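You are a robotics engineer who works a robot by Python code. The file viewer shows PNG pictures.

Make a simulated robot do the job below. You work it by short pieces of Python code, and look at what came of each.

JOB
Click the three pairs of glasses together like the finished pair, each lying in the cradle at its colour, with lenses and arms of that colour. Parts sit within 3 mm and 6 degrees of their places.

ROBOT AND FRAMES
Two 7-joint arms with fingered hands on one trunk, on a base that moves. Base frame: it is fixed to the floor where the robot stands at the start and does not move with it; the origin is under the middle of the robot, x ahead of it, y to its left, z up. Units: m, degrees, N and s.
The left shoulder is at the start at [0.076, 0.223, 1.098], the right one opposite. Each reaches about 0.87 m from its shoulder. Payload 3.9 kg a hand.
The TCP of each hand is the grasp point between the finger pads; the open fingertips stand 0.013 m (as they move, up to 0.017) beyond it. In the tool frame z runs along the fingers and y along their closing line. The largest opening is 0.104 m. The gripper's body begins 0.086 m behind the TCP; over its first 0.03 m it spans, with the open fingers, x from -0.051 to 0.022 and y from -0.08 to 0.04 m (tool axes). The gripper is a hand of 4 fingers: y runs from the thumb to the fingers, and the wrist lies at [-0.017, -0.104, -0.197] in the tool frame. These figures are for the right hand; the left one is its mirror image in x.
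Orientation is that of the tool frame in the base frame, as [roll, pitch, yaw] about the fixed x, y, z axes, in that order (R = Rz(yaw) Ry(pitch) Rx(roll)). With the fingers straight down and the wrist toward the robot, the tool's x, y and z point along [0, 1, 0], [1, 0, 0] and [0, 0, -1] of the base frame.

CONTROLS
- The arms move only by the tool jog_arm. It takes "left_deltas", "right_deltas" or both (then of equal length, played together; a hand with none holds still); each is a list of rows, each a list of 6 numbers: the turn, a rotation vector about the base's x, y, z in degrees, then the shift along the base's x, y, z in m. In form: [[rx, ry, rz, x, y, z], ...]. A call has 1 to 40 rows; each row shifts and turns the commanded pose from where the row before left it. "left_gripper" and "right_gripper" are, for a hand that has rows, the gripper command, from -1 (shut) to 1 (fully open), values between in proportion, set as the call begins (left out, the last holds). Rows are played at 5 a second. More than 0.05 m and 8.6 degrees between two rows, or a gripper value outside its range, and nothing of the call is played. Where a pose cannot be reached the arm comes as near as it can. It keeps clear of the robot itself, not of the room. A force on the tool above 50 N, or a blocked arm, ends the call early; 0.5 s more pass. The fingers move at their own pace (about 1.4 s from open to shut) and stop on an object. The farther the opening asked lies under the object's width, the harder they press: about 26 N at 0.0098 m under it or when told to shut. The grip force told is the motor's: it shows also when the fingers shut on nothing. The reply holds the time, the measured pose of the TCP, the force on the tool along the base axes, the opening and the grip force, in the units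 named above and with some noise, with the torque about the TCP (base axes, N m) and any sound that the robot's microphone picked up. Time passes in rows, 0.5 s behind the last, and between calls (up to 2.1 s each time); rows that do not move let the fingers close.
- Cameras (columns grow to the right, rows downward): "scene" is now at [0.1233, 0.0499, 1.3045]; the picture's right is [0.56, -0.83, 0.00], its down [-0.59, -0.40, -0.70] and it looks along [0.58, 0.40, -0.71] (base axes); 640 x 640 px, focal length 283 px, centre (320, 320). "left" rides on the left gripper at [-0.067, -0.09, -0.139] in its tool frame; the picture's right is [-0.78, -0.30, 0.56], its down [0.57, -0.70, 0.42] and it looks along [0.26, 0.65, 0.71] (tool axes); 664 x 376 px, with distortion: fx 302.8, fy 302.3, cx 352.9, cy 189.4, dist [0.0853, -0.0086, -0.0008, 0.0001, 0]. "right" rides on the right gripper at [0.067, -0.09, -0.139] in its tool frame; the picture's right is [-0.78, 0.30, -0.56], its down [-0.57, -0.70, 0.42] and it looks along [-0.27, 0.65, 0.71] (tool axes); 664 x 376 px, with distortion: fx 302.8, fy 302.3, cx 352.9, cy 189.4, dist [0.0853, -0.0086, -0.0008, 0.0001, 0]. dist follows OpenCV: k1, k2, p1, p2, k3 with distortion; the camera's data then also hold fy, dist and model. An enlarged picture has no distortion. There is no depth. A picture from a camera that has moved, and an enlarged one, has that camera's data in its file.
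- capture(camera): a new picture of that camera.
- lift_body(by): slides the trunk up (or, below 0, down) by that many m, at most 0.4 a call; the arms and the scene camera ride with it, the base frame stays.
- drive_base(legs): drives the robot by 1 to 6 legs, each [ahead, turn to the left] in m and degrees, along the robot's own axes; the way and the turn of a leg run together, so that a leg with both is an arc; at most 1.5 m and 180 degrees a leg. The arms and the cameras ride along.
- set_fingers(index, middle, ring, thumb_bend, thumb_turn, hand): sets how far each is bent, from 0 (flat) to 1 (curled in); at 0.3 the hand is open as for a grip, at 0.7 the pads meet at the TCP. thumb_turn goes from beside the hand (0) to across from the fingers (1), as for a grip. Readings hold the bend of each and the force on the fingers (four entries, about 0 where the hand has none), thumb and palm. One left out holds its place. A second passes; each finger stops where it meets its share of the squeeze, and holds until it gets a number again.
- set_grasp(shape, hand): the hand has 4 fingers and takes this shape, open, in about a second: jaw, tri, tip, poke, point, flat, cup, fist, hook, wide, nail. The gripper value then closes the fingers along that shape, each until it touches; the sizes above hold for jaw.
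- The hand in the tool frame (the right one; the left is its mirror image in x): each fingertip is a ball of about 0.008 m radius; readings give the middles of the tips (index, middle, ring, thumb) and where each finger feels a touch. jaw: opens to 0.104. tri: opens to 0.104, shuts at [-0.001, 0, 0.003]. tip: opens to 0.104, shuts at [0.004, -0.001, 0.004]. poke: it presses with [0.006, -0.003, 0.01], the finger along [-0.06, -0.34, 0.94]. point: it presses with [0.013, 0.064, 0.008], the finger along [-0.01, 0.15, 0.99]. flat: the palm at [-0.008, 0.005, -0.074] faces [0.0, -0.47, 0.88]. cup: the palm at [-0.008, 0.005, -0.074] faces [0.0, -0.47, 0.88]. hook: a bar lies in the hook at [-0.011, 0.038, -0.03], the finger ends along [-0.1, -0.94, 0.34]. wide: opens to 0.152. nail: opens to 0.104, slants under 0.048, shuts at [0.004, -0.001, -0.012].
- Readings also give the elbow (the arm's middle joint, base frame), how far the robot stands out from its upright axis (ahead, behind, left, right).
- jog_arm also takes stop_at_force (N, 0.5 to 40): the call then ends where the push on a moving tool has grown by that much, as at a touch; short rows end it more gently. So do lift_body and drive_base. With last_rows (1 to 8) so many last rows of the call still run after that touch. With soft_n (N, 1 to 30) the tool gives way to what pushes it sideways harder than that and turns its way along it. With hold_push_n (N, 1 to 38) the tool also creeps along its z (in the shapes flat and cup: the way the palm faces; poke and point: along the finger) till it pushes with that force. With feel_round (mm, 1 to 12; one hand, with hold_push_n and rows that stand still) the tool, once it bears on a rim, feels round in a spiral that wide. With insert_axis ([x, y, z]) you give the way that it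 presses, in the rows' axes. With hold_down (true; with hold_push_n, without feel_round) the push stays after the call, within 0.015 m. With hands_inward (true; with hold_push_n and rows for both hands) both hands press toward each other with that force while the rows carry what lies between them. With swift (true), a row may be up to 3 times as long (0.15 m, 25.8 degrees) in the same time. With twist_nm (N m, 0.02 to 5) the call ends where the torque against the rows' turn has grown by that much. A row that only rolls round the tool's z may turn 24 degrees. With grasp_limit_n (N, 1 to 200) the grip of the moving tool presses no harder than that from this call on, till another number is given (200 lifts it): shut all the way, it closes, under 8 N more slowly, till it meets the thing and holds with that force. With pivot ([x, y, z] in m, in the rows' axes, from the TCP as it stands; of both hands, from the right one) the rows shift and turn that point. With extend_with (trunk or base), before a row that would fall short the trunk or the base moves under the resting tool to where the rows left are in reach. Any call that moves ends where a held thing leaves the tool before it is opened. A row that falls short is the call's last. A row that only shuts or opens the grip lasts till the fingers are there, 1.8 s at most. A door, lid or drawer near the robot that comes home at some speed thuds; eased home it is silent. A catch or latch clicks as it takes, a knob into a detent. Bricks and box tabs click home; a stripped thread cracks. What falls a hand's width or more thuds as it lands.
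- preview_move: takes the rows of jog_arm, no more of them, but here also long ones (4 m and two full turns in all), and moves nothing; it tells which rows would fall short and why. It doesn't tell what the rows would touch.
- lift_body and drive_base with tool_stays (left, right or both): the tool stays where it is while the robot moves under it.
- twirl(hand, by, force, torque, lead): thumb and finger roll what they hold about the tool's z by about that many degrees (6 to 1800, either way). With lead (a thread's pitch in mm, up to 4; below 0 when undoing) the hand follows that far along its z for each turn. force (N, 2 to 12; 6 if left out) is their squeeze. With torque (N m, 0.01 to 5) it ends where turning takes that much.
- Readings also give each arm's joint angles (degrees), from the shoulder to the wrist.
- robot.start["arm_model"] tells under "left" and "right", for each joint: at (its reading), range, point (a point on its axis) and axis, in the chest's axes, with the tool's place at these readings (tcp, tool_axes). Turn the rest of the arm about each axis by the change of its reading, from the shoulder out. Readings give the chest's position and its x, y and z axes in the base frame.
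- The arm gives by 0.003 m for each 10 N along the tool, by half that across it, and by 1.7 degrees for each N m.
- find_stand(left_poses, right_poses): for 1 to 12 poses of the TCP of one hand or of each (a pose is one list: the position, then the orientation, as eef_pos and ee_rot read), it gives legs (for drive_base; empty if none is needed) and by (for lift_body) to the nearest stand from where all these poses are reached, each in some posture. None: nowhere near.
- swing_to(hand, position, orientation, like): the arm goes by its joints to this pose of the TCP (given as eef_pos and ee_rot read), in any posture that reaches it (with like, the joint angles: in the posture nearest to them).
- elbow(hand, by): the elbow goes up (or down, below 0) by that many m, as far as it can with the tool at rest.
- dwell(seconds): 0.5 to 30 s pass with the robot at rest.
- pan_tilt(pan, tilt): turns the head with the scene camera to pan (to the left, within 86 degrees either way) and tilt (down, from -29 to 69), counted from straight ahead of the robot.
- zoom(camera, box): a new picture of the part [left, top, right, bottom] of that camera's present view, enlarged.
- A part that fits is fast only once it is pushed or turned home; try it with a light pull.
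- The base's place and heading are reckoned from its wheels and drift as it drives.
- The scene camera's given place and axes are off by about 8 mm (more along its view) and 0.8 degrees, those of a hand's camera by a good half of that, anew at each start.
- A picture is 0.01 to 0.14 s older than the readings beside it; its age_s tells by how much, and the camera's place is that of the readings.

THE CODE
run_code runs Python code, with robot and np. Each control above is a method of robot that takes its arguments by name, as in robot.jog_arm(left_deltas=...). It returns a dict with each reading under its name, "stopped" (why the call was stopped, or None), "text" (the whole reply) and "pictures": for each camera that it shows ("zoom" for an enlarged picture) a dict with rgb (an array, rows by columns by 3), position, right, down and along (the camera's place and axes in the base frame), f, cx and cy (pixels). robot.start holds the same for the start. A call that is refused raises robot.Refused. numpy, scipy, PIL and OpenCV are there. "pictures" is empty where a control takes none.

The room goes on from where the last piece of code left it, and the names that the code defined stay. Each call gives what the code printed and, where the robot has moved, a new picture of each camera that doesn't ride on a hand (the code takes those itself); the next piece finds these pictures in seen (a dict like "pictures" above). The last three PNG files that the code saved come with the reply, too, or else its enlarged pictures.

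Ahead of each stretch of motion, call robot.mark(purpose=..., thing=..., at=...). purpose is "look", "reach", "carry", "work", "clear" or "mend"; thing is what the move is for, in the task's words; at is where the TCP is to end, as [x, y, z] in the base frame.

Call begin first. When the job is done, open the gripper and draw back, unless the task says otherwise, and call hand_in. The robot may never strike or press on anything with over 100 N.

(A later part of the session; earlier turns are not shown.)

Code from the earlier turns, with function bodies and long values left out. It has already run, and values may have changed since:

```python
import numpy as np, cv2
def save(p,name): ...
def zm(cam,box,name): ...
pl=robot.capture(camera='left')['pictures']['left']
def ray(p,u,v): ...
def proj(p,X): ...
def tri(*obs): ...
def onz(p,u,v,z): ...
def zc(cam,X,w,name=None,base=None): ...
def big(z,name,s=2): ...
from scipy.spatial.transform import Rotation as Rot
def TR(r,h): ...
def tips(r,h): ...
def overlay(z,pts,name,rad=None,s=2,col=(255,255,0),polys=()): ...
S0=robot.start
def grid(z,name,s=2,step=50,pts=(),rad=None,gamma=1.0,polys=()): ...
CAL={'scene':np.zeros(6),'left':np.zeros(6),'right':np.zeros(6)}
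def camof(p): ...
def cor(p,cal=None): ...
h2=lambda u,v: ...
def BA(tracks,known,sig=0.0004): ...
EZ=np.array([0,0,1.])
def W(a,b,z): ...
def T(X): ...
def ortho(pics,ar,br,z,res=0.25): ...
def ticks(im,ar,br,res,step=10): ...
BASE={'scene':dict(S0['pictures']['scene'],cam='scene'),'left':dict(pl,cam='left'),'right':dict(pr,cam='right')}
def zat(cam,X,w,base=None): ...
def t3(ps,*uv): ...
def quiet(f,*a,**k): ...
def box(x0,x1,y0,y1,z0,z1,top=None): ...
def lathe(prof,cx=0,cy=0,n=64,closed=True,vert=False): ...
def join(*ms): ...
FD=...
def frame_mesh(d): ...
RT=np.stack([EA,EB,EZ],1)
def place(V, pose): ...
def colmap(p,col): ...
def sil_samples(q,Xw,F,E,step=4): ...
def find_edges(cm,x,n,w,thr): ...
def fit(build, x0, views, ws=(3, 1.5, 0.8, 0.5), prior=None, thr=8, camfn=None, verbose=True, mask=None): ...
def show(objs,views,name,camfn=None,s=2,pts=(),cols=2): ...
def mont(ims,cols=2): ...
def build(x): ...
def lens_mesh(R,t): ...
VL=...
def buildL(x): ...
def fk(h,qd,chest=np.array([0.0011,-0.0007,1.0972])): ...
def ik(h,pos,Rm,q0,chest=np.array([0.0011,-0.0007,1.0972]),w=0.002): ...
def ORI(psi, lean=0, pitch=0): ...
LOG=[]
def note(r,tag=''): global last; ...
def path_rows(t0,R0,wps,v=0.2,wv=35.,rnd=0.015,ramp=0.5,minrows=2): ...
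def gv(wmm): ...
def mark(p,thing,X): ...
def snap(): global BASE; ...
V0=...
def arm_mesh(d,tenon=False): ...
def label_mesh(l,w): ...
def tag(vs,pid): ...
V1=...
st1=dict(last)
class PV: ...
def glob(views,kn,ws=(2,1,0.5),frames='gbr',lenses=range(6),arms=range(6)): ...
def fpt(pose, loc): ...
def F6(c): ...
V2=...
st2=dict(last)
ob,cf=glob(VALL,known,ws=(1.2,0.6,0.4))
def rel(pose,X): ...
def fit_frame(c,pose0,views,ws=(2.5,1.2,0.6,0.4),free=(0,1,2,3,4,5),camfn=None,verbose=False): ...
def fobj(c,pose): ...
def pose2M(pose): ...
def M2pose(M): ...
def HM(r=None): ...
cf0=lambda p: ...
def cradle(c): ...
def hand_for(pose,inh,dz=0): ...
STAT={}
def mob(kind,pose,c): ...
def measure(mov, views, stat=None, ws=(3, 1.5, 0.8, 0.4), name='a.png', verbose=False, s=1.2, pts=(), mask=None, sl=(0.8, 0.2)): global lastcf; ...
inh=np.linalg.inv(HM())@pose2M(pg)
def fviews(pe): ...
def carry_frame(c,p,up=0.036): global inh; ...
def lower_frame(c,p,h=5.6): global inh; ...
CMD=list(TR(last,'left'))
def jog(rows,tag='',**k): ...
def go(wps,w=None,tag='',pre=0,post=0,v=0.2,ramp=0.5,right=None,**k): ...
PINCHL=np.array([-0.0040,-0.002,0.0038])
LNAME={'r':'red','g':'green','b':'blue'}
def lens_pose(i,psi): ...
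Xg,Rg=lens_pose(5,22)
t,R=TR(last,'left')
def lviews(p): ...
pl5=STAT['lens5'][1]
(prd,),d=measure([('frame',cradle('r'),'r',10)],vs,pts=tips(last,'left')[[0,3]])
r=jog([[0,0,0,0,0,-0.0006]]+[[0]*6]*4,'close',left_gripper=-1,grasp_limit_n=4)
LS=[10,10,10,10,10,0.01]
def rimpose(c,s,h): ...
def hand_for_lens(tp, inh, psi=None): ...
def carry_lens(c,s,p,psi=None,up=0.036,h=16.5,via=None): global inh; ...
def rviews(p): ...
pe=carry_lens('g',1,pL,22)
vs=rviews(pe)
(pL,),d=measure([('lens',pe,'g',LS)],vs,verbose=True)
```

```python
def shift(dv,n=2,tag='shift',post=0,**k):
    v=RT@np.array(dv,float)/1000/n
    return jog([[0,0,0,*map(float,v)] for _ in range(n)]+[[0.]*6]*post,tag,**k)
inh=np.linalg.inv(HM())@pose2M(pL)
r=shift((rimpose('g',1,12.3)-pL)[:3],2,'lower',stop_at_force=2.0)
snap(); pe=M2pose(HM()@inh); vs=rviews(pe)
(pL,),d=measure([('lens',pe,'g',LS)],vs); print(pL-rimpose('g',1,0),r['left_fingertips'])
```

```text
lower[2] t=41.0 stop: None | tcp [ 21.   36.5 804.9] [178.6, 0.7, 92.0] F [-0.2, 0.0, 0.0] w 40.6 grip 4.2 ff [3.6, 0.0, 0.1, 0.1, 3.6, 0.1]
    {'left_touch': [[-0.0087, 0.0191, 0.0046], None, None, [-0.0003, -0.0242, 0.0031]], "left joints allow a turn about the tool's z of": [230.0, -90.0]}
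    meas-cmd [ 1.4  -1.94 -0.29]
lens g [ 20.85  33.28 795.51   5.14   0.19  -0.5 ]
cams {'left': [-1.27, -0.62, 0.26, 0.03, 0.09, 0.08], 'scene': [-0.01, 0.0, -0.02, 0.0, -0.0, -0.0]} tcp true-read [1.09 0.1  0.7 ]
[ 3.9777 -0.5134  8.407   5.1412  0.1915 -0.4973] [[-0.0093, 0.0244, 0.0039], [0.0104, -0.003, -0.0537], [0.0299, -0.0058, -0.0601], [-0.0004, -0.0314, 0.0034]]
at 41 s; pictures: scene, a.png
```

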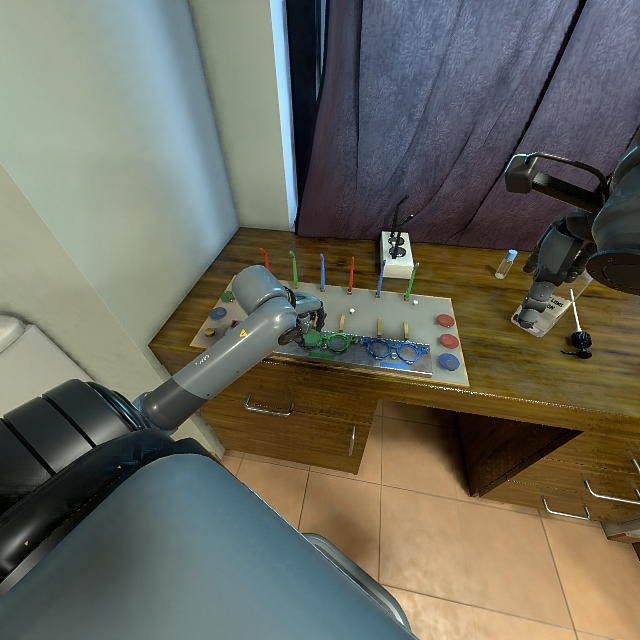

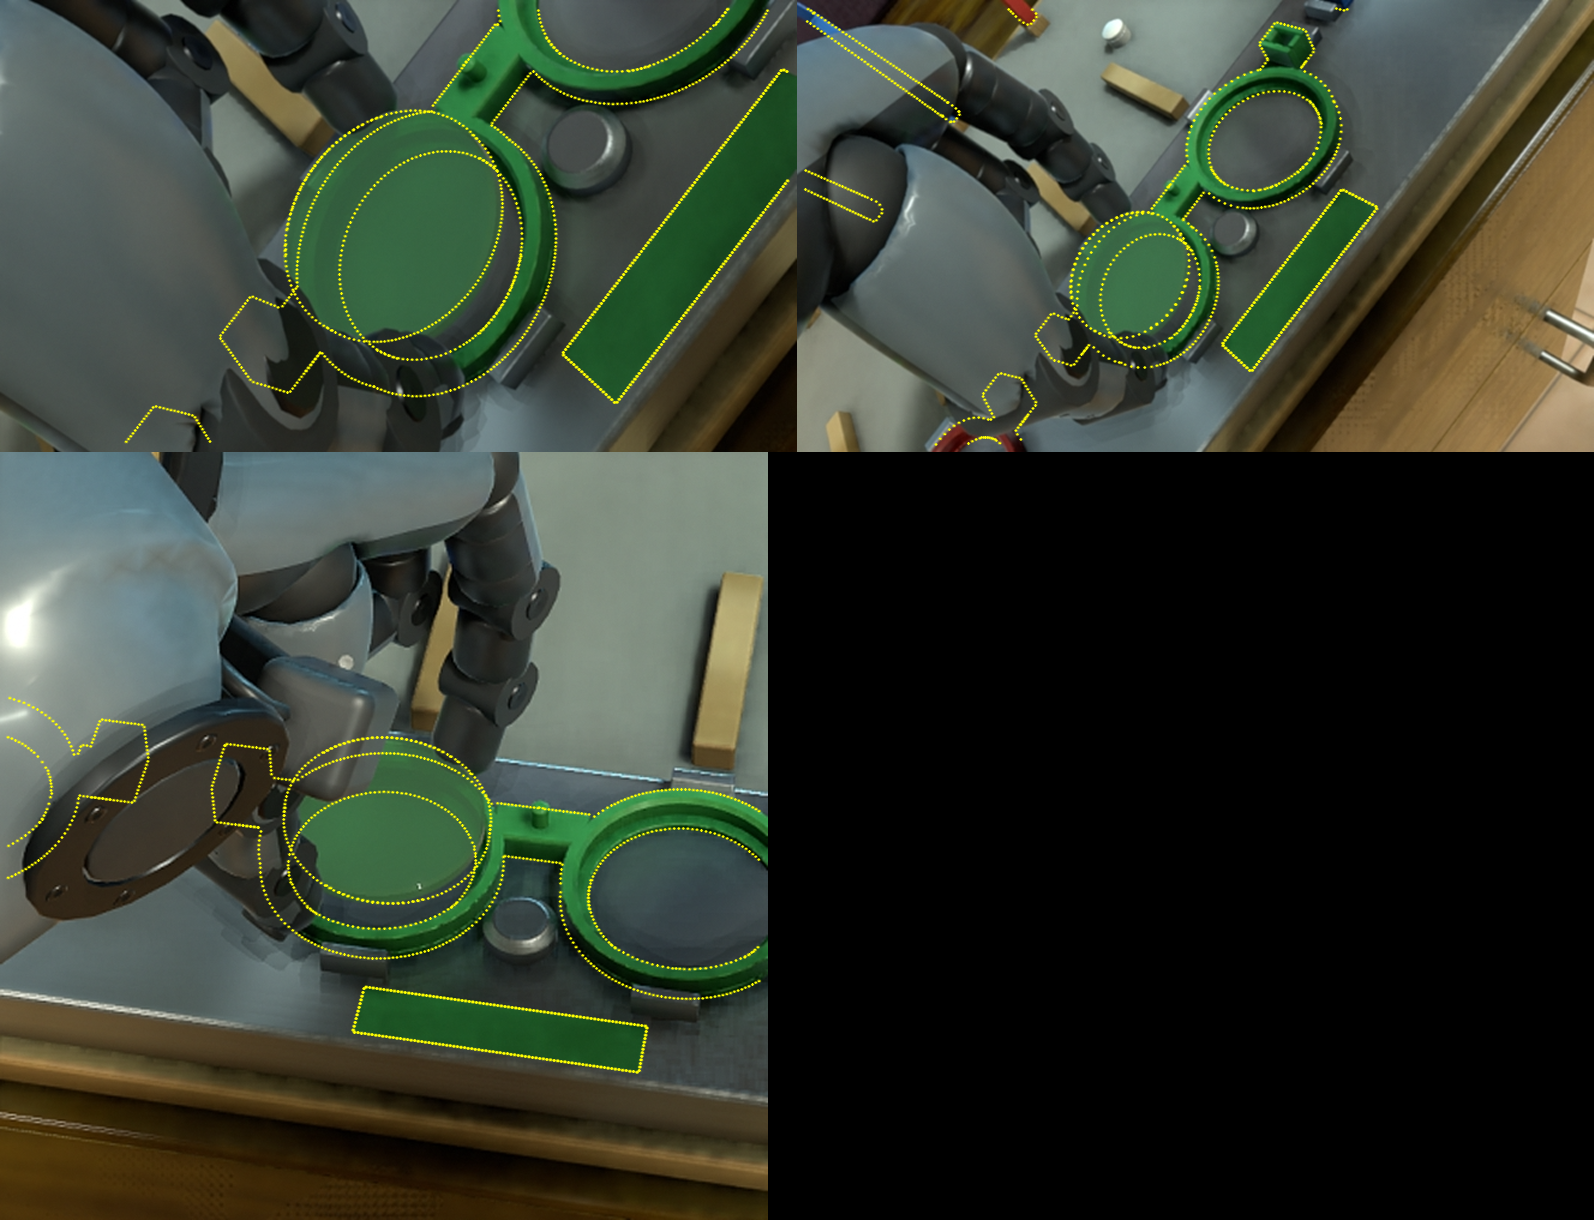

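```python
def camM(q):
    M=np.eye(4); M[:3,:3]=np.stack([q['right'],q['down'],q['along']],1); M[:3,3]=q['position']; return M
DATA=[]
def measure2(views,held=None,mov=(),stat=None,ws=(2,1,0.6,0.4),name='a.png',verbose=False,s=1.2,pts=(),sl=(1.0,0.2),mask=None,rec=True):
    # held=(kind,inh,col,sig6) rides with the hand camera; mov=[(key,sig6)] statics that may have shifted
    global lastcf,HT,inh,d
    mk=[m[0] for m in mov]; so=[mob(*STAT[k]) for k in (stat if stat is not None else STAT) if k not in mk]
    cams=sorted({p['cam'] for p in views}); sg={'left':sl,'scene':(0.3,0.05),'right':(0.5,0.1)}; pv=PV()
    for c in cams: pv.add(c,np.zeros(6),[sg[c][0]]*3+[sg[c][1]]*3)
    if held: pv.add('h',np.zeros(6),held[3])
    for k,sg_ in mov: pv.add(k,STAT[k][1],sg_)
    I=pv.i; x0=np.array(pv.x); sig=np.array(pv.sig); pL_=[v for v in views if v['cam']=='left'][0]; H0=np.linalg.inv(camM(cor(pL_)))@HM()
    def camfn(x,p): c=x[I[p['cam']]]; return cor(p,{p['cam']:CAL[p['cam']]+np.r_[c[:3]/1000,np.radians(c[3:])]})
    def hand(x): return camM(camfn(x,pL_))@H0
    def hin(x):
        D=np.eye(4); D[:3,3]=x[I['h']][:3]/1000; D[:3,:3]=Rot.from_rotvec(np.radians(x[I['h']][3:])).as_matrix(); return held[1]@D
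    def build(x):
        o=[mob(held[0],M2pose(hand(x)@hin(x)),held[2])] if held else []
        return o+[mob(STAT[k][0],x[I[k]],STAT[k][2]) for k in mk]+so
    x=fit(build,x0,views,ws=ws,prior=lambda x:0.3*(x-x0)/sig,camfn=camfn,verbose=verbose,mask=mask)
    lastcf=lambda p:camfn(x,p); HT=hand(x); d=T(HT[:3,3])-T(HM()[:3,3])
    if name: show(build(x),views,name,camfn=lastcf,s=s,pts=pts)
    print('true-read',np.round(d,2),'rot',np.round(RT.T@np.degrees(Rot.from_matrix(HT[:3,:3]@HM()[:3,:3].T).as_rotvec()),2),'true-cmd',np.round(T(HT[:3,3])-T(CMD[0]),2))
    if rec: DATA.append((len(LOG)-1,HT.copy()))
    for k in mk: print(k,np.round(x[I[k]],2),'moved',np.round(x[I[k]]-STAT[k][1],2)); STAT[k]=(STAT[k][0],x[I[k]].copy(),STAT[k][2])
    if held:
        inh=hin(x); po=M2pose(HT@inh); print('held',np.round(po,2),'in-hand change',np.round(x[I['h']],2)); return po
# in-hand pose from the previous stop, referred to the true hand
Hprev=HM(LOG[-2][1]); Hprev[:3,3]+=RT@np.array([-0.55,0.56,0.61])/1000
inh=np.linalg.inv(Hprev)@pose2M([16.27,32.92,802.76,0.04,0.06,-0.5])
HS=[0.3,0.3,0.3,0.7,0.7,0.01]
pL=measure2(vs,('lens',inh,'g',HS),mov=[('frameg',[0.5,0.5,0.1,0.05,0.05,0.5])]); print(pL-rimpose('g',1,0))
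for tg,l_ in LOG[-12:]: print('%-16s'%tg,l_['left_joint angles'],l_['chest position'],l_['robot x, y, heading'])
```

```text
true-read [1.07 0.11 0.78] rot [ 0.04  0.07 -0.1 ] true-cmd [ 2.47 -1.83  0.48]
frameg [ 17.37   0.9  787.24   0.07  -0.15   0.71] moved [ 0.05  0.04 -0.01 -0.   -0.01 -0.07]
held [ 18.02  32.39 799.68   0.21   0.14  -0.6 ] in-hand change [-0.97 -0.14 -0.84  0.17  0.1   0.  ]
[ 1.0599 -1.4354 12.5824  0.2064  0.1381 -0.6021]
over cradle[15]  [11.3, 32.4, -22.9, 123.5, 19.1, -82.4, 30.7] [0.0011, -0.0007, 1.0974] [-0.0015, -0.0016, -0.0]
lower[4]         [10.5, 32.1, -20.7, 122.6, 23.9, -81.1, 29.0] [0.0012, -0.0008, 1.0974] [-0.0015, -0.0016, -0.0]
release          [10.4, 32.1, -20.8, 122.5, 23.7, -80.9, 29.0] [0.0011, -0.0007, 1.0974] [-0.0015, -0.0016, -0.0]
at red[11]       [19.2, 31.9, -21.9, 107.7, 21.2, -76.0, 27.6] [0.0011, -0.0008, 1.0974] [-0.0015, -0.0016, -0.0]
close            [19.2, 31.9, -21.9, 107.7, 21.2, -76.0, 27.6] [0.0011, -0.0007, 1.0974] [-0.0015, -0.0016, -0.0]
over cradle[20]  [-26.1, 38.8, 28.4, 129.4, 54.1, -73.8, -5.1] [0.001, -0.0006, 1.0974] [-0.0015, -0.0016, -0.0]
lower[4]         [-24.9, 39.2, 28.9, 126.5, 58.6, -74.7, -6.4] [0.001, -0.0007, 1.0974] [-0.0015, -0.0016, -0.0]
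release[2]       [-24.9, 39.2, 28.9, 126.4, 58.6, -74.6, -6.5] [0.001, -0.0007, 1.0974] [-0.0015, -0.0016, -0.0]
at lens[13]      [-29.0, 35.5, 37.3, 120.8, 57.4, -71.7, -12.6] [-0.0006, -0.0013, 1.0985] [-0.0015, -0.0016, -0.0]
close[5]         [-29.0, 35.5, 37.3, 120.8, 57.4, -71.7, -12.6] [-0.0006, -0.0013, 1.0985] [-0.0015, -0.0016, -0.0]
over rim[15]     [-11.9, 37.0, -0.5, 135.1, 24.5, -79.2, 25.3] [-0.0005, -0.0013, 1.0985] [-0.0015, -0.0016, -0.0]
lower[2]         [-12.2, 37.0, -0.5, 134.9, 24.3, -78.7, 25.1] [-0.0006, -0.0013, 1.0985] [-0.0015, -0.0016, -0.0]
at 41 s; pictures: a.png
```

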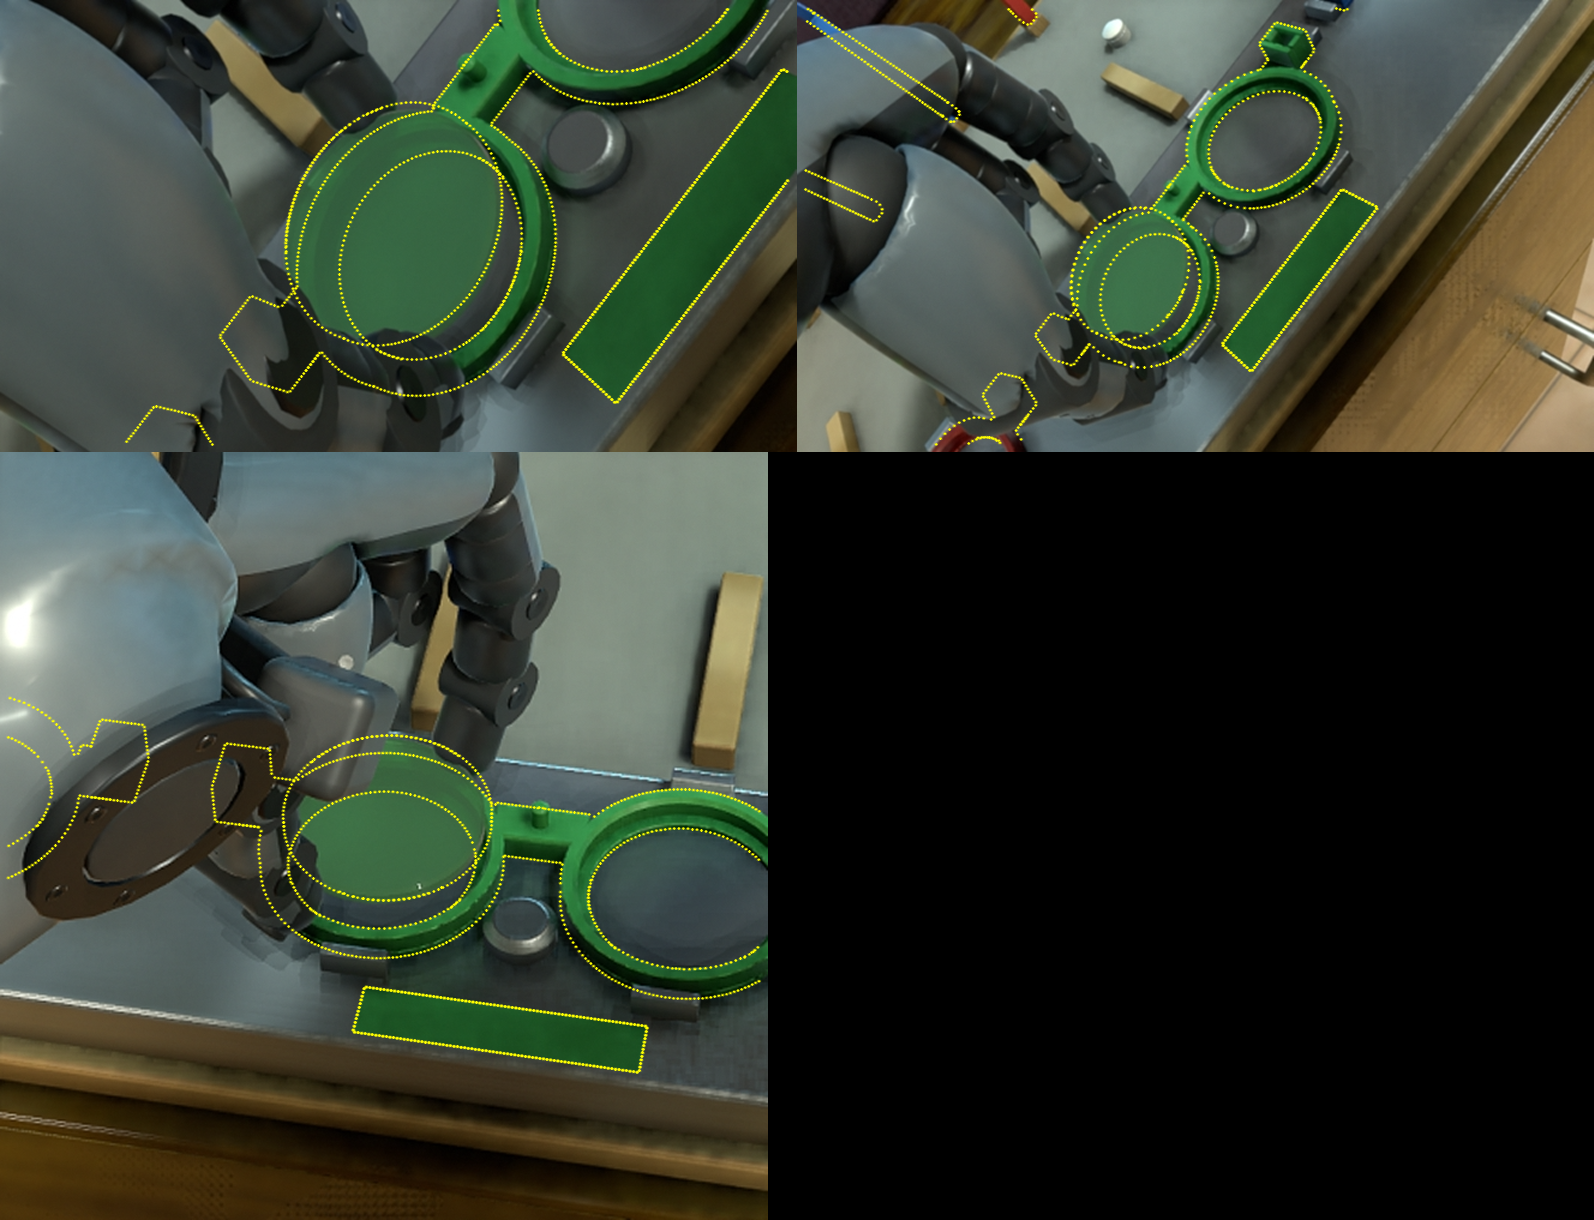

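```python
for p,st in [(pl,S0),(V1[0],st1),(V2[0],st2),(vs[0],last)]:
    M=np.linalg.inv(HM(st))@camM(p); print(np.round(M[:3,3]*1000,2),np.round(M[:3,2],4),np.round(M[:3,0],4),p['age_s'])
    t,R,_,_=fk('left',st['left_joint angles'],np.array(st['chest position'])); print('   fk-read',np.round(T(t)-T(st['left_eef_pos']),2))
print(vs[2]['position'],vs[2]['along'],last['chest axes'])
```

```text
[ -64.76  -88.1  -138.11] [0.2638 0.6481 0.7145] [-0.7765 -0.2967  0.5558] 0.031
   fk-read [ 1.66 -1.49 -1.01]
[ -66.44  -90.4  -139.14] [0.2668 0.6472 0.7141] [-0.776  -0.2951  0.5574] 0.043
   fk-read [ 0.09 -0.66  0.38]
[ -66.19  -90.35 -139.  ] [0.2652 0.6468 0.7151] [-0.7765 -0.2965  0.5561] 0.019
   fk-read [-0.68 -1.07  0.01]
[ -66.4   -91.55 -139.08] [0.2672 0.6473 0.7139] [-0.7757 -0.2949  0.5579] 0.022
   fk-read [-1.73 -0.04  1.41]
[0.1233 0.0499 1.3053] [ 0.5815  0.396  -0.7107] [[1.0, 0.0, -0.0001], [0.0, 1.0, -0.0001], [0.0001, 0.0001, 1.0]]
at 41 s; pictures: none, as the robot has not moved
```

```python
def camfit(views,objs,x0=None):
    x=fit(lambda x:objs,np.zeros(6) if x0 is None else x0,views,ws=(1.5,0.8,0.4,0.4),prior=lambda x:0.3*x/np.array([3,3,3,.5,.5,.5]),camfn=lambda x,p:cor(p,{'left':CAL['left']+np.r_[x[:3]/1000,np.radians(x[3:])]}),verbose=False)
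    return x,camM(cor(views[0],{'left':CAL['left']+np.r_[x[:3]/1000,np.radians(x[3:])]}))
cur=[mob(*STAT[k]) for k in STAT]
for nm,vv,st,oo in [('0',[v for v in V0+VL if v['cam']=='left'],S0,ob),('1',[v for v in V1 if v['cam']=='left'],st1,ob),('2',[v for v in V2 if v['cam']=='left'],st2,ob),('now',vs[:2],last,cur)]:
    x,C=camfit(vv,oo); Rn=np.linalg.inv(HM(st))@C
    tcp_in_cam=(np.linalg.inv(C)@HM(st))[:3,3]*1000
    rep=(np.linalg.inv(C)@camM(vv[0])@np.r_[0.0005,0.0336,0.175,1])[:3]*1000
    print(nm,np.round(x,2),'read TCP in true cam',np.round(tcp_in_cam,2),'reported-cam TCP in true cam',np.round(rep,2))
```

```text
0 [-0.    0.32  0.09  0.04  0.1   0.01] read TCP in true cam [ -3.84  30.85 166.54] reported-cam TCP in true cam [ -3.7   30.48 168.69]
1 [-0.09 -0.32  0.46 -0.1  -0.08 -0.02] read TCP in true cam [ -4.27  30.47 169.  ] reported-cam TCP in true cam [ -3.09  30.73 168.4 ]
2 [-0.08 -0.12 -0.57  0.02  0.01  0.03] read TCP in true cam [ -4.72  30.49 169.75] reported-cam TCP in true cam [ -3.34  30.87 169.38]
now [-1.38 -1.06  0.11 -0.1   0.11  0.14] read TCP in true cam [ -3.7   30.34 170.03] reported-cam TCP in true cam [ -2.25  31.46 168.76]
at 41 s; pictures: none, as the robot has not moved
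```

```python
x,C=camfit([v for v in V2 if v['cam']=='left'],ob); CH=np.linalg.inv(C)@HM(st2); CH[:3,3]=np.array([-4.3,30.45,169.5])/1000
def measure2(views,held=None,mov=(),stat=None,ws=(2,1,0.6,0.4),name='a.png',verbose=False,s=1.2,pts=(),sl=(1.0,0.2),mask=None,rec=True,thr=8):
    global lastcf,HT,inh,d
    mk=[m[0] for m in mov]; so=[mob(*STAT[k]) for k in (stat if stat is not None else STAT) if k not in mk]
    cams=sorted({p['cam'] for p in views}); sg={'left':sl,'scene':(0.3,0.05),'right':(0.5,0.1)}; pv=PV()
    for c in cams: pv.add(c,np.zeros(6),[sg[c][0]]*3+[sg[c][1]]*3)
    if held: pv.add('h',np.zeros(6),held[3])
    for k,sg_ in mov: pv.add(k,STAT[k][1],sg_)
    I=pv.i; x0=np.array(pv.x); sig=np.array(pv.sig); pL_=[v for v in views if v['cam']=='left'][0]
    def camfn(x,p): c=x[I[p['cam']]]; return cor(p,{p['cam']:CAL[p['cam']]+np.r_[c[:3]/1000,np.radians(c[3:])]})
    def hand(x): return camM(camfn(x,pL_))@CH
    def hin(x):
        D=np.eye(4); D[:3,3]=x[I['h']][:3]/1000; D[:3,:3]=Rot.from_rotvec(np.radians(x[I['h']][3:])).as_matrix(); return held[1]@D
    def build(x):
        o=[mob(held[0],M2pose(hand(x)@hin(x)),held[2])] if held else []
        return o+[mob(STAT[k][0],x[I[k]],STAT[k][2]) for k in mk]+so
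    x=fit(build,x0,views,ws=ws,prior=lambda x:0.3*(x-x0)/sig,camfn=camfn,verbose=verbose,mask=mask,thr=thr)
    lastcf=lambda p:camfn(x,p); HT=hand(x); d=T(HT[:3,3])-T(HM()[:3,3])
    if name: show(build(x),views,name,camfn=lastcf,s=s,pts=pts)
    print('true-read',np.round(d,2),'true-cam',np.round(T(HT[:3,3])-T(hand(x0)[:3,3]),2),'true-cmd',np.round(T(HT[:3,3])-T(CMD[0]),2),'rot',np.round(RT.T@np.degrees(Rot.from_matrix(HT[:3,:3]@CMD[1].T).as_rotvec()),2))
    if rec: DATA.append((len(LOG)-1,HT.copy(),hand(x0)))
    for k in mk: print(k,np.round(x[I[k]],2),'moved',np.round(x[I[k]]-STAT[k][1],2)); STAT[k]=(STAT[k][0],x[I[k]].copy(),STAT[k][2])
    if held:
        inh=hin(x); po=M2pose(HT@inh); print('held',np.round(po,2),'in-hand change',np.round(x[I['h']],2)); return po
DATA=[]; measure2(vs,name=None); inh=np.linalg.inv(HT)@pose2M(pL)
r=shift([-1.6,1.9,-1.0],2,'centre',stop_at_force=2.0)
snap(); vs=rviews(pL)
pL=measure2(vs,('lens',inh,'g',HS),mov=[('frameg',[0.5,0.5,0.1,0.05,0.05,0.5])]); print(pL-rimpose('g',1,0),r['left_joint angles'])
```

```text
true-read [-0.07  0.47  0.6 ] true-cam [1.03 0.11 0.88] true-cmd [ 1.34 -1.47  0.3 ] rot [ 0.16  0.02 -0.06]
centre[2] t=41.8 stop: None | tcp [ 19.5  38.9 803.4] [178.6, 0.7, 92.0] F [-0.1, -0.2, -0.2] w 40.6 grip 3.5 ff [3.6, 0.0, 0.0, 0.0, 3.7, 0.0]
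    {'left_touch': [[-0.0088, 0.0198, 0.0041], None, None, [0.0003, -0.0245, 0.0032]], "left joints allow a turn about the tool's z of": [230.0, -90.0]}
    meas-cmd [ 1.57 -1.44 -0.79]
true-read [0.28 0.24 0.73] true-cam [ 0.05  1.36 -0.26] true-cmd [ 1.85 -1.2  -0.06] rot [ 0.16  0.09 -0.02]
frameg [ 17.35   0.9  787.24   0.07  -0.16   0.73] moved [-0.02  0.01  0.   -0.01 -0.    0.02]
held [ 16.41  35.11 798.02   0.45   0.12  -0.57] in-hand change [-0.53  0.54 -0.3   0.25 -0.09 -0.  ]
[-0.5276  1.2725 10.9246  0.4516  0.1158 -0.5676] [-12.7, 36.9, -0.3, 135.0, 24.4, -78.4, 24.9]
at 42 s; pictures: scene, a.png
```

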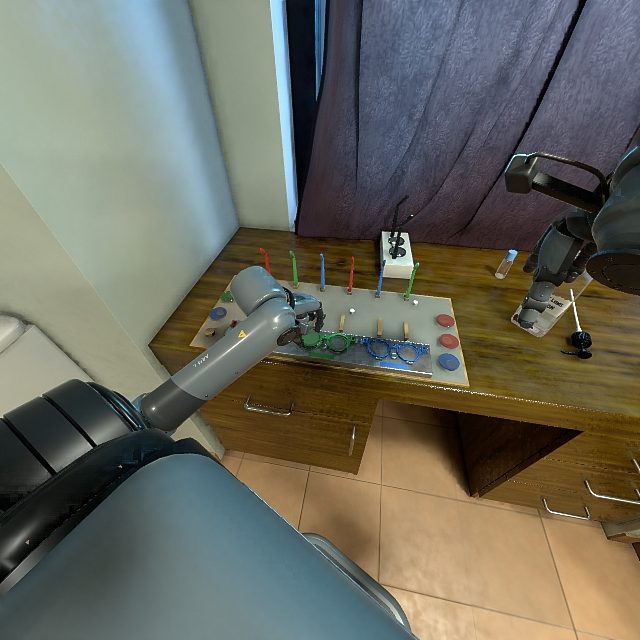

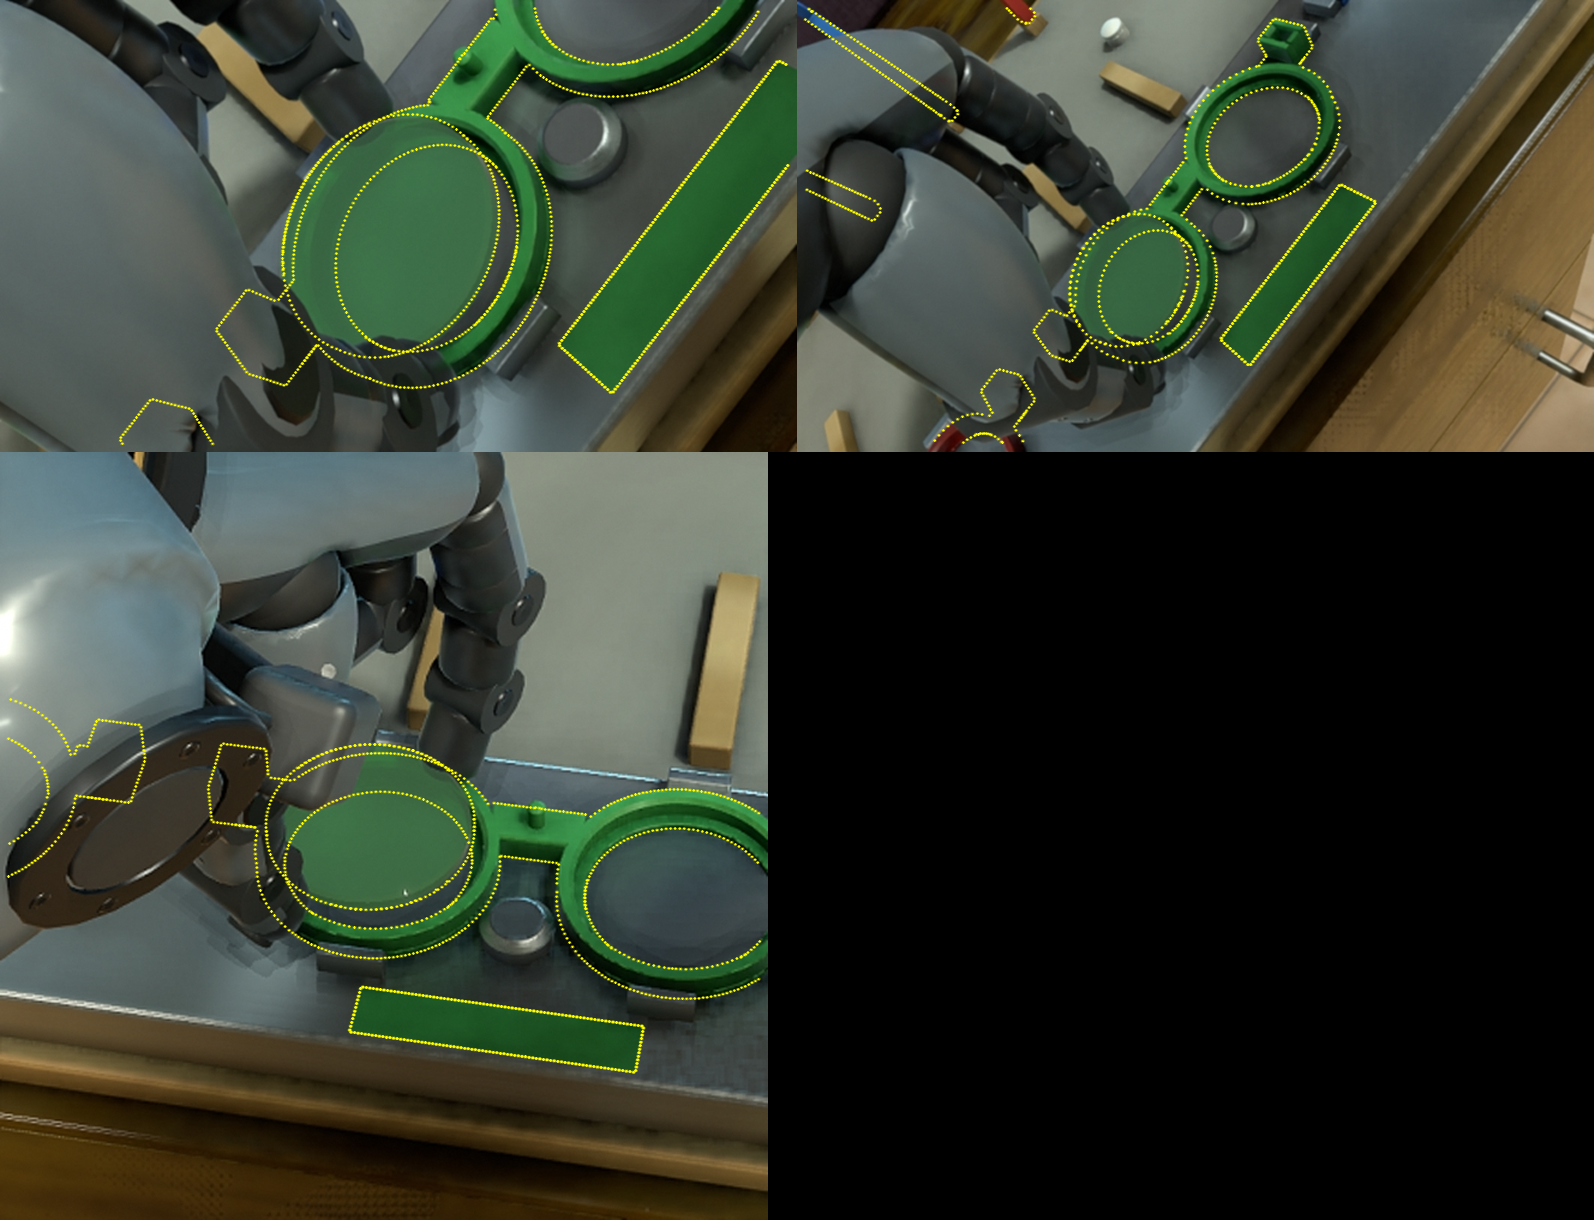

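```python
def fixleft(p):
    C=HM()@np.linalg.inv(CH); c=CAL['left']; Rr=C[:3,:3]@Rot.from_rotvec(c[3:]).as_matrix().T
    p['right'],p['down'],p['along']=Rr.T; p['position']=C[:3,3]-Rr@c[:3]; return p
_zat=zat
def zat(cam,X,w,base=None):
    z=_zat(cam,X,w,base); return fixleft(z) if cam=='left' else z
_snap=snap
def snap(): _snap(); fixleft(BASE['left'])
r=shift([0.7,-1.1,-0.2],1,'centre',post=1)
snap(); vs=rviews(pL)
pL=measure2(vs,('lens',inh,'g',HS),mov=[('frameg',[0.5,0.5,0.1,0.05,0.05,0.5])],name=None); print(pL-rimpose('g',1,0),r['left_joint angles'])
z=zat('left',fpt(pL,[0,0,-3]),170); big(z,'a.png'); show([mob('lens',pL,'g')],[z],'b.png',camfn=lastcf)
```

```text
centre[2] t=42.2 stop: None | tcp [ 19.4  37.6 803.4] [178.6, 0.7, 92.0] F [-0.2, 0.5, -0.6] w 40.6 grip 3.6 ff [3.6, 0.0, 0.0, 0.0, 3.6, 0.0]
    {'left_touch': [[-0.0092, 0.0197, 0.0038], None, None, [-0.0002, -0.0234, 0.0029]], "left joints allow a turn about the tool's z of": [230.0, -90.0]}
    meas-cmd [ 0.69 -1.69 -0.59]
true-read [0.79 0.71 0.55] true-cam [0.79 0.71 0.55] true-cmd [ 1.48 -0.98 -0.04] rot [ 0.13  0.12 -0.05]
frameg [ 17.37   0.89 787.24   0.06  -0.16   0.72] moved [ 0.01 -0.02  0.   -0.01 -0.01 -0.01]
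held [ 16.47  34.88 797.9    0.39  -0.16  -0.6 ] in-hand change [-0.28  0.64  0.05 -0.04 -0.31  0.  ]
[-0.4853  1.061  10.8009  0.386  -0.1587 -0.5979] [-12.6, 36.9, -0.5, 134.9, 24.3, -78.4, 24.9]
at 42 s; pictures: scene, a.png, b.png
```

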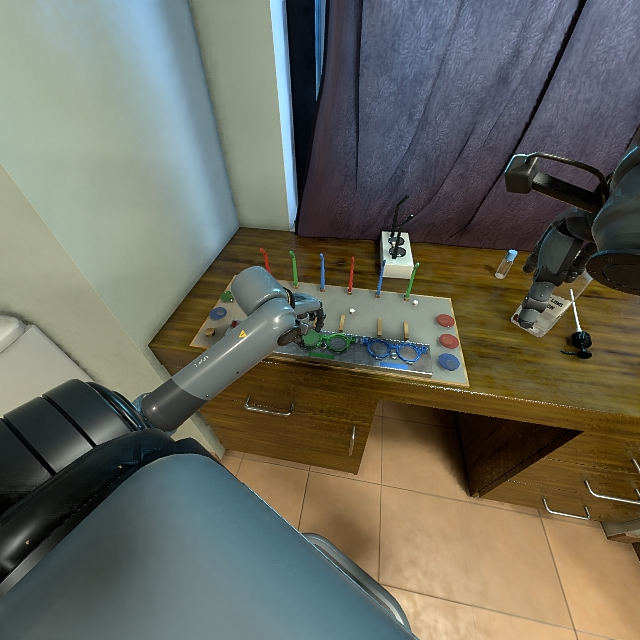

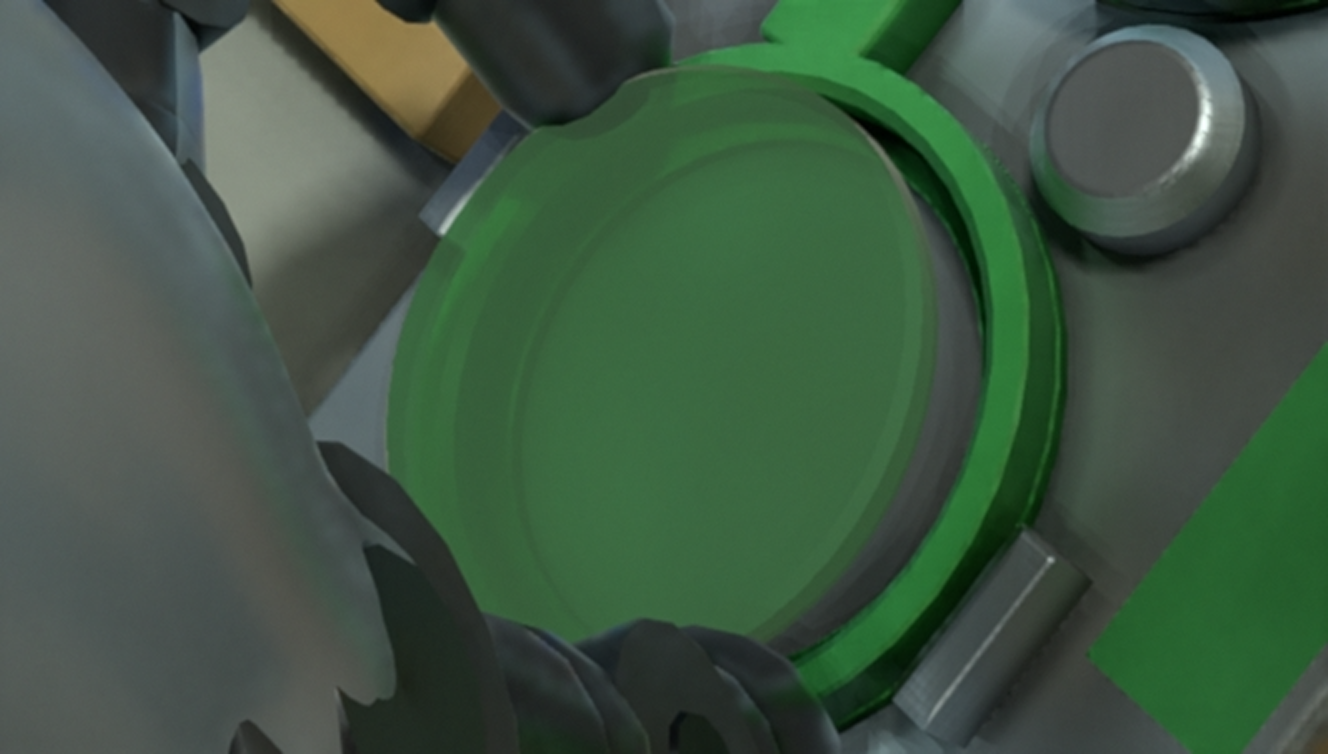

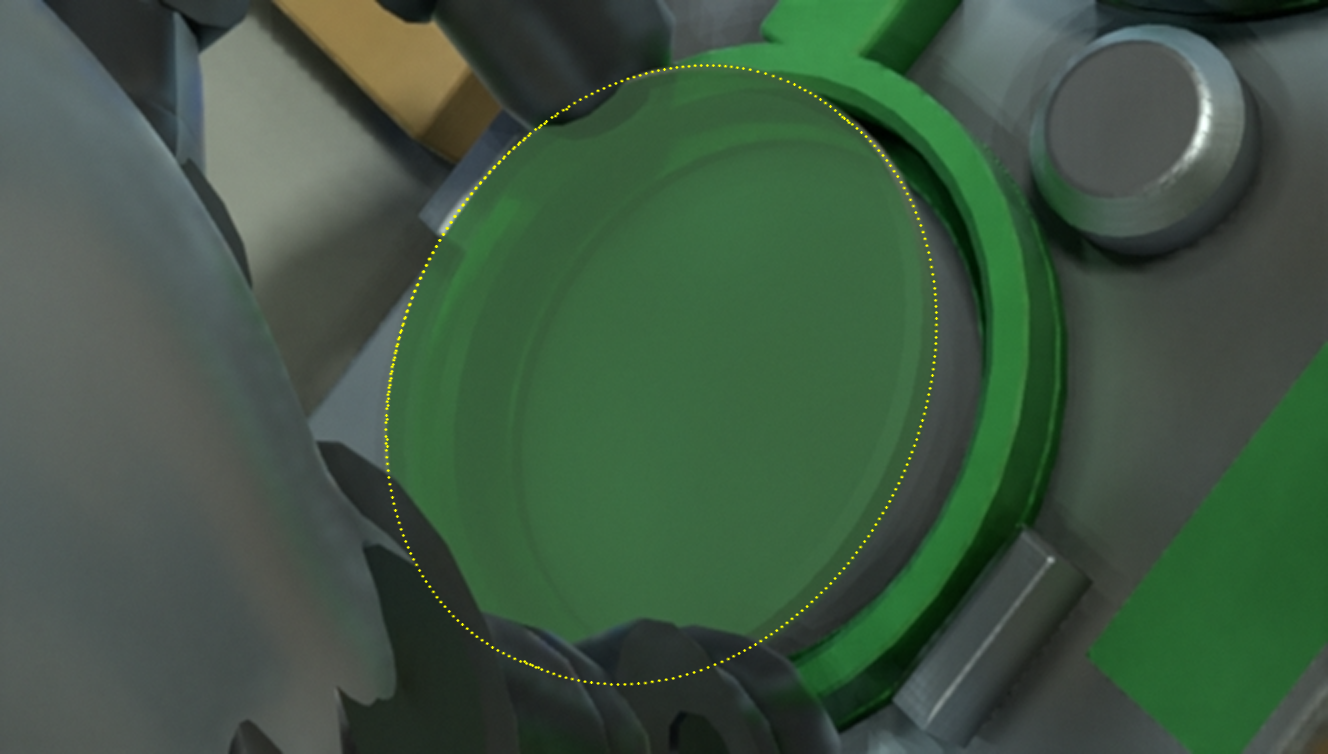

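```python
r=jog([[0]*6]*2,'release',left_gripper=gv(50)); print(r['left_fingertips'])
snap(); vs=rviews(pL); z=zat('left',fpt(rimpose('g',1,3),[0,0,0]),190); big(z,'a.png'); z2_=zat('scene',fpt(rimpose('g',1,3),[0,0,0]),35); big(z2_,'b.png',1.5)
```

```text
release[2] t=43.6 stop: None | tcp [ 19.4  37.6 803.4] [178.6, 0.7, 92.0] F [0.5, 0.0, 0.0] w 49.1 grip 0.0 ff [0.0, 0.0, 0.1, 0.1, 0.0, 0.0]
    {'left_mean force': [0.15, -0.25, 0.04], "left joints allow a turn about the tool's z of": [230.0, -90.0]}
    meas-cmd [ 0.69 -1.69 -0.59]
[[-0.0105, 0.0309, 0.0039], [0.0105, -0.0042, -0.0461], [0.0302, -0.0077, -0.0542], [-0.0001, -0.034, 0.0036]]
at 44 s; pictures: scene, a.png, b.png
```

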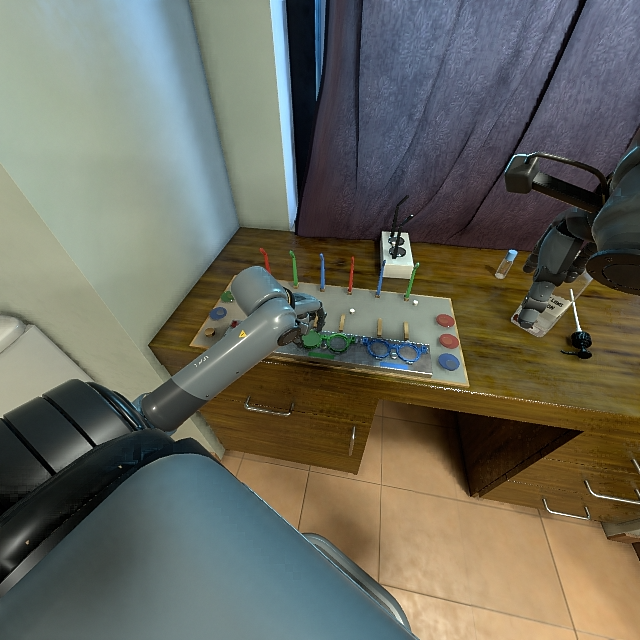

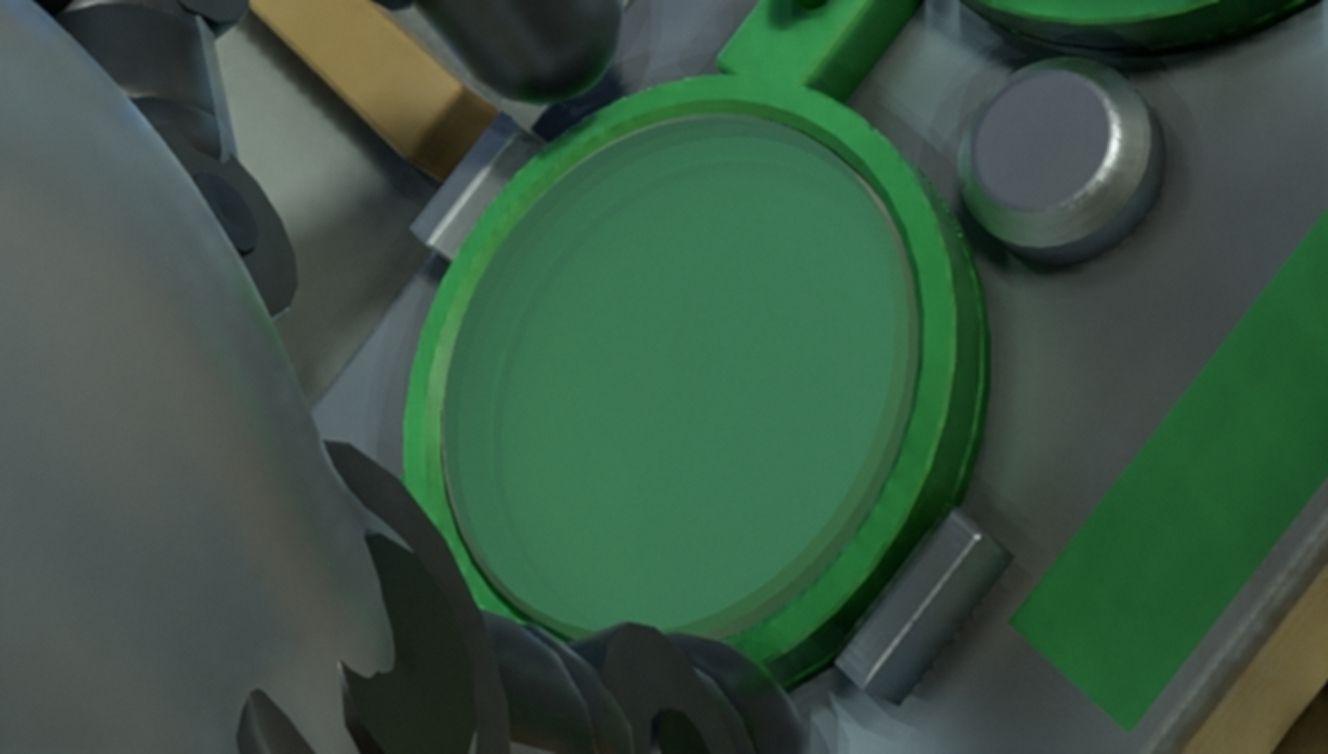

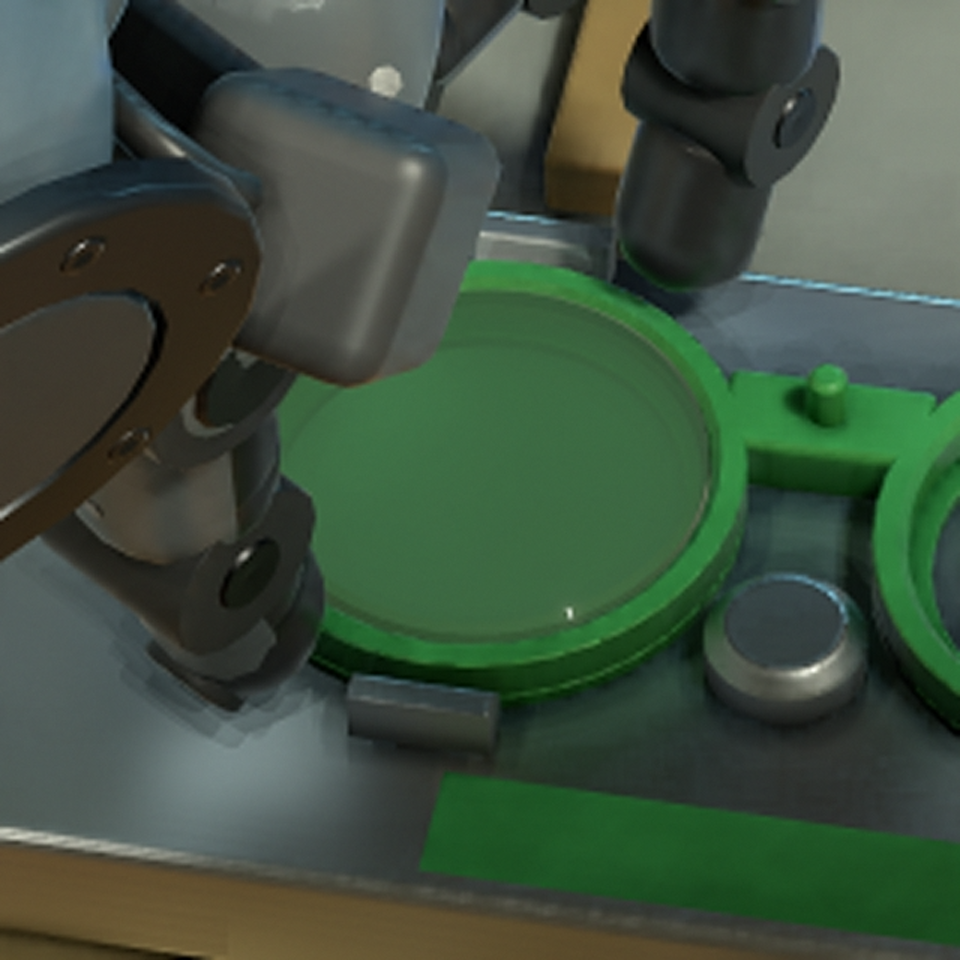

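```python
SHUT=np.array([-0.0037,-0.0005,0.004])
t,R=TR(last,'left'); tp=rimpose('g',1,6.8); X=W(*tp[:3])-R@(SHUT+[0,0,0.008])-RT@np.array([0.4,0.5,0.6])/1000
mark('work','green lens',X)
r=go([(np.array([X[0],X[1],t[2]+0.008]),None)],tag='raise',v=0.05,ramp=0.2)
t,R=TR(last,'left'); dz=(X[2]-t[2])*1000; print(dz)
rows=[[0.]*6]*3+[[0,0,0,0,0,(dz+1.5)/2000]]*2+[[0,0,0,0,0,-0.0012]]*9
r=jog(rows,'press',left_gripper=-1,grasp_limit_n=15,stop_at_force=18); print(r['text'][:1100])
snap(); z=zat('left',W(*tp[:3]),190); big(z,'a.png'); z2_=zat('scene',W(*tp[:3]),35); big(z2_,'b.png',1.5)
```

```text
raise[2] t=44.3 stop: None | tcp [ 19.4  36.7 811.2] [178.6, 0.7, 92.0] F [-0.7, 0.4, -0.2] w 49.2 grip 0.0 ff [0.0, 0.0, 0.0, 0.0, 0.0, 0.1]
    {"left joints allow a turn about the tool's z of": [230.0, -90.0]}
    meas-cmd [ 1.9  -1.83 -0.79]
    err mm [ 1.2  -0.14 -0.2 ] deg  elbow [-339.  285.  869.] chest z 1.0985
-5.937465145070431
press[14] t=49.0 stop: None | tcp [ 19.1  36.9 803.5] [178.4, 0.6, 92.0] F [-1.7, -1.6, 11.4] w 0.0 grip 15.1 ff [0.0, 0.1, 0.0, 0.0, 21.3, 0.0]
    {'left_touch': [None, None, None, [-0.001, -0.0054, 0.0066]], "left joints allow a turn about the tool's z of": [230.0, -90.0], 'heard': 'snap'}
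    meas-cmd [ 1.57 -1.57  6.74]
time: 49.0
left_eef_pos: [0.4644, 0.3212, 0.8035]
left_ee_rot: [178.4, 0.6, 92.0]
left_wrist_force: [-1.7, -1.6, 11.4]
left_ft_torque: [-0.02, 0.11, 0.03]
left_gripper_width: 0.0
left_grip_force: 15.1
left_shape: tip
left_bend: [0.71, 1.0, 1.0, 0.72, 1.0]
left_finger forces: [0.0, 0.1, 0.0, 0.0, 21.3, 0.0]
left_fingertips: [[-0.0067, 0.0006, 0.0033], [0.0112, -0.0025, -0.0573], [0.0297, -0.0053, -0.0651], [0.0026, -0.0033, 0.0013]]
left_touch: [-, -, -, [-0.001, -0.0054, 0.0066]]
left_joint angles: [-12.8, 36.7, -0.7, 134.8, 23.8, -77.9, 24.9]
left_elbow: [0.0346, 0.3995, 0.8643]
right_eef_pos: [0.5032, -0.0197, 1.0674]
right_ee_rot: [179.9, -0.1, 90.0]
right_wrist_force: [0.2, 0.5, 0.6]
right_ft_torque: [-0.02, -0.02, 0.02]
right_gripper_width: 0.1036
right_grip_force: 0.0
right_shape: jaw
right_bend: [0.3, 0.3, 0.3, 0.3, 0.98]
right_finger forces: [0.1, 0.1, 0.0, 0.0, 0.1, 0.0]
right_fingertips: [[0.0122, 0.0588, 0.0028], [-0.0113, 0.0599, 0.0041], [-0.0347, 0.0588, 0.0002], [-0.0004, -0.0598, 0.0007]]
right_joint angles: [79.0, 49.1, -49.3, 126.1, 63.9, -105.5, 83.4]
right_elbow:
at 49 s; pictures: scene, a.png, b.png
```

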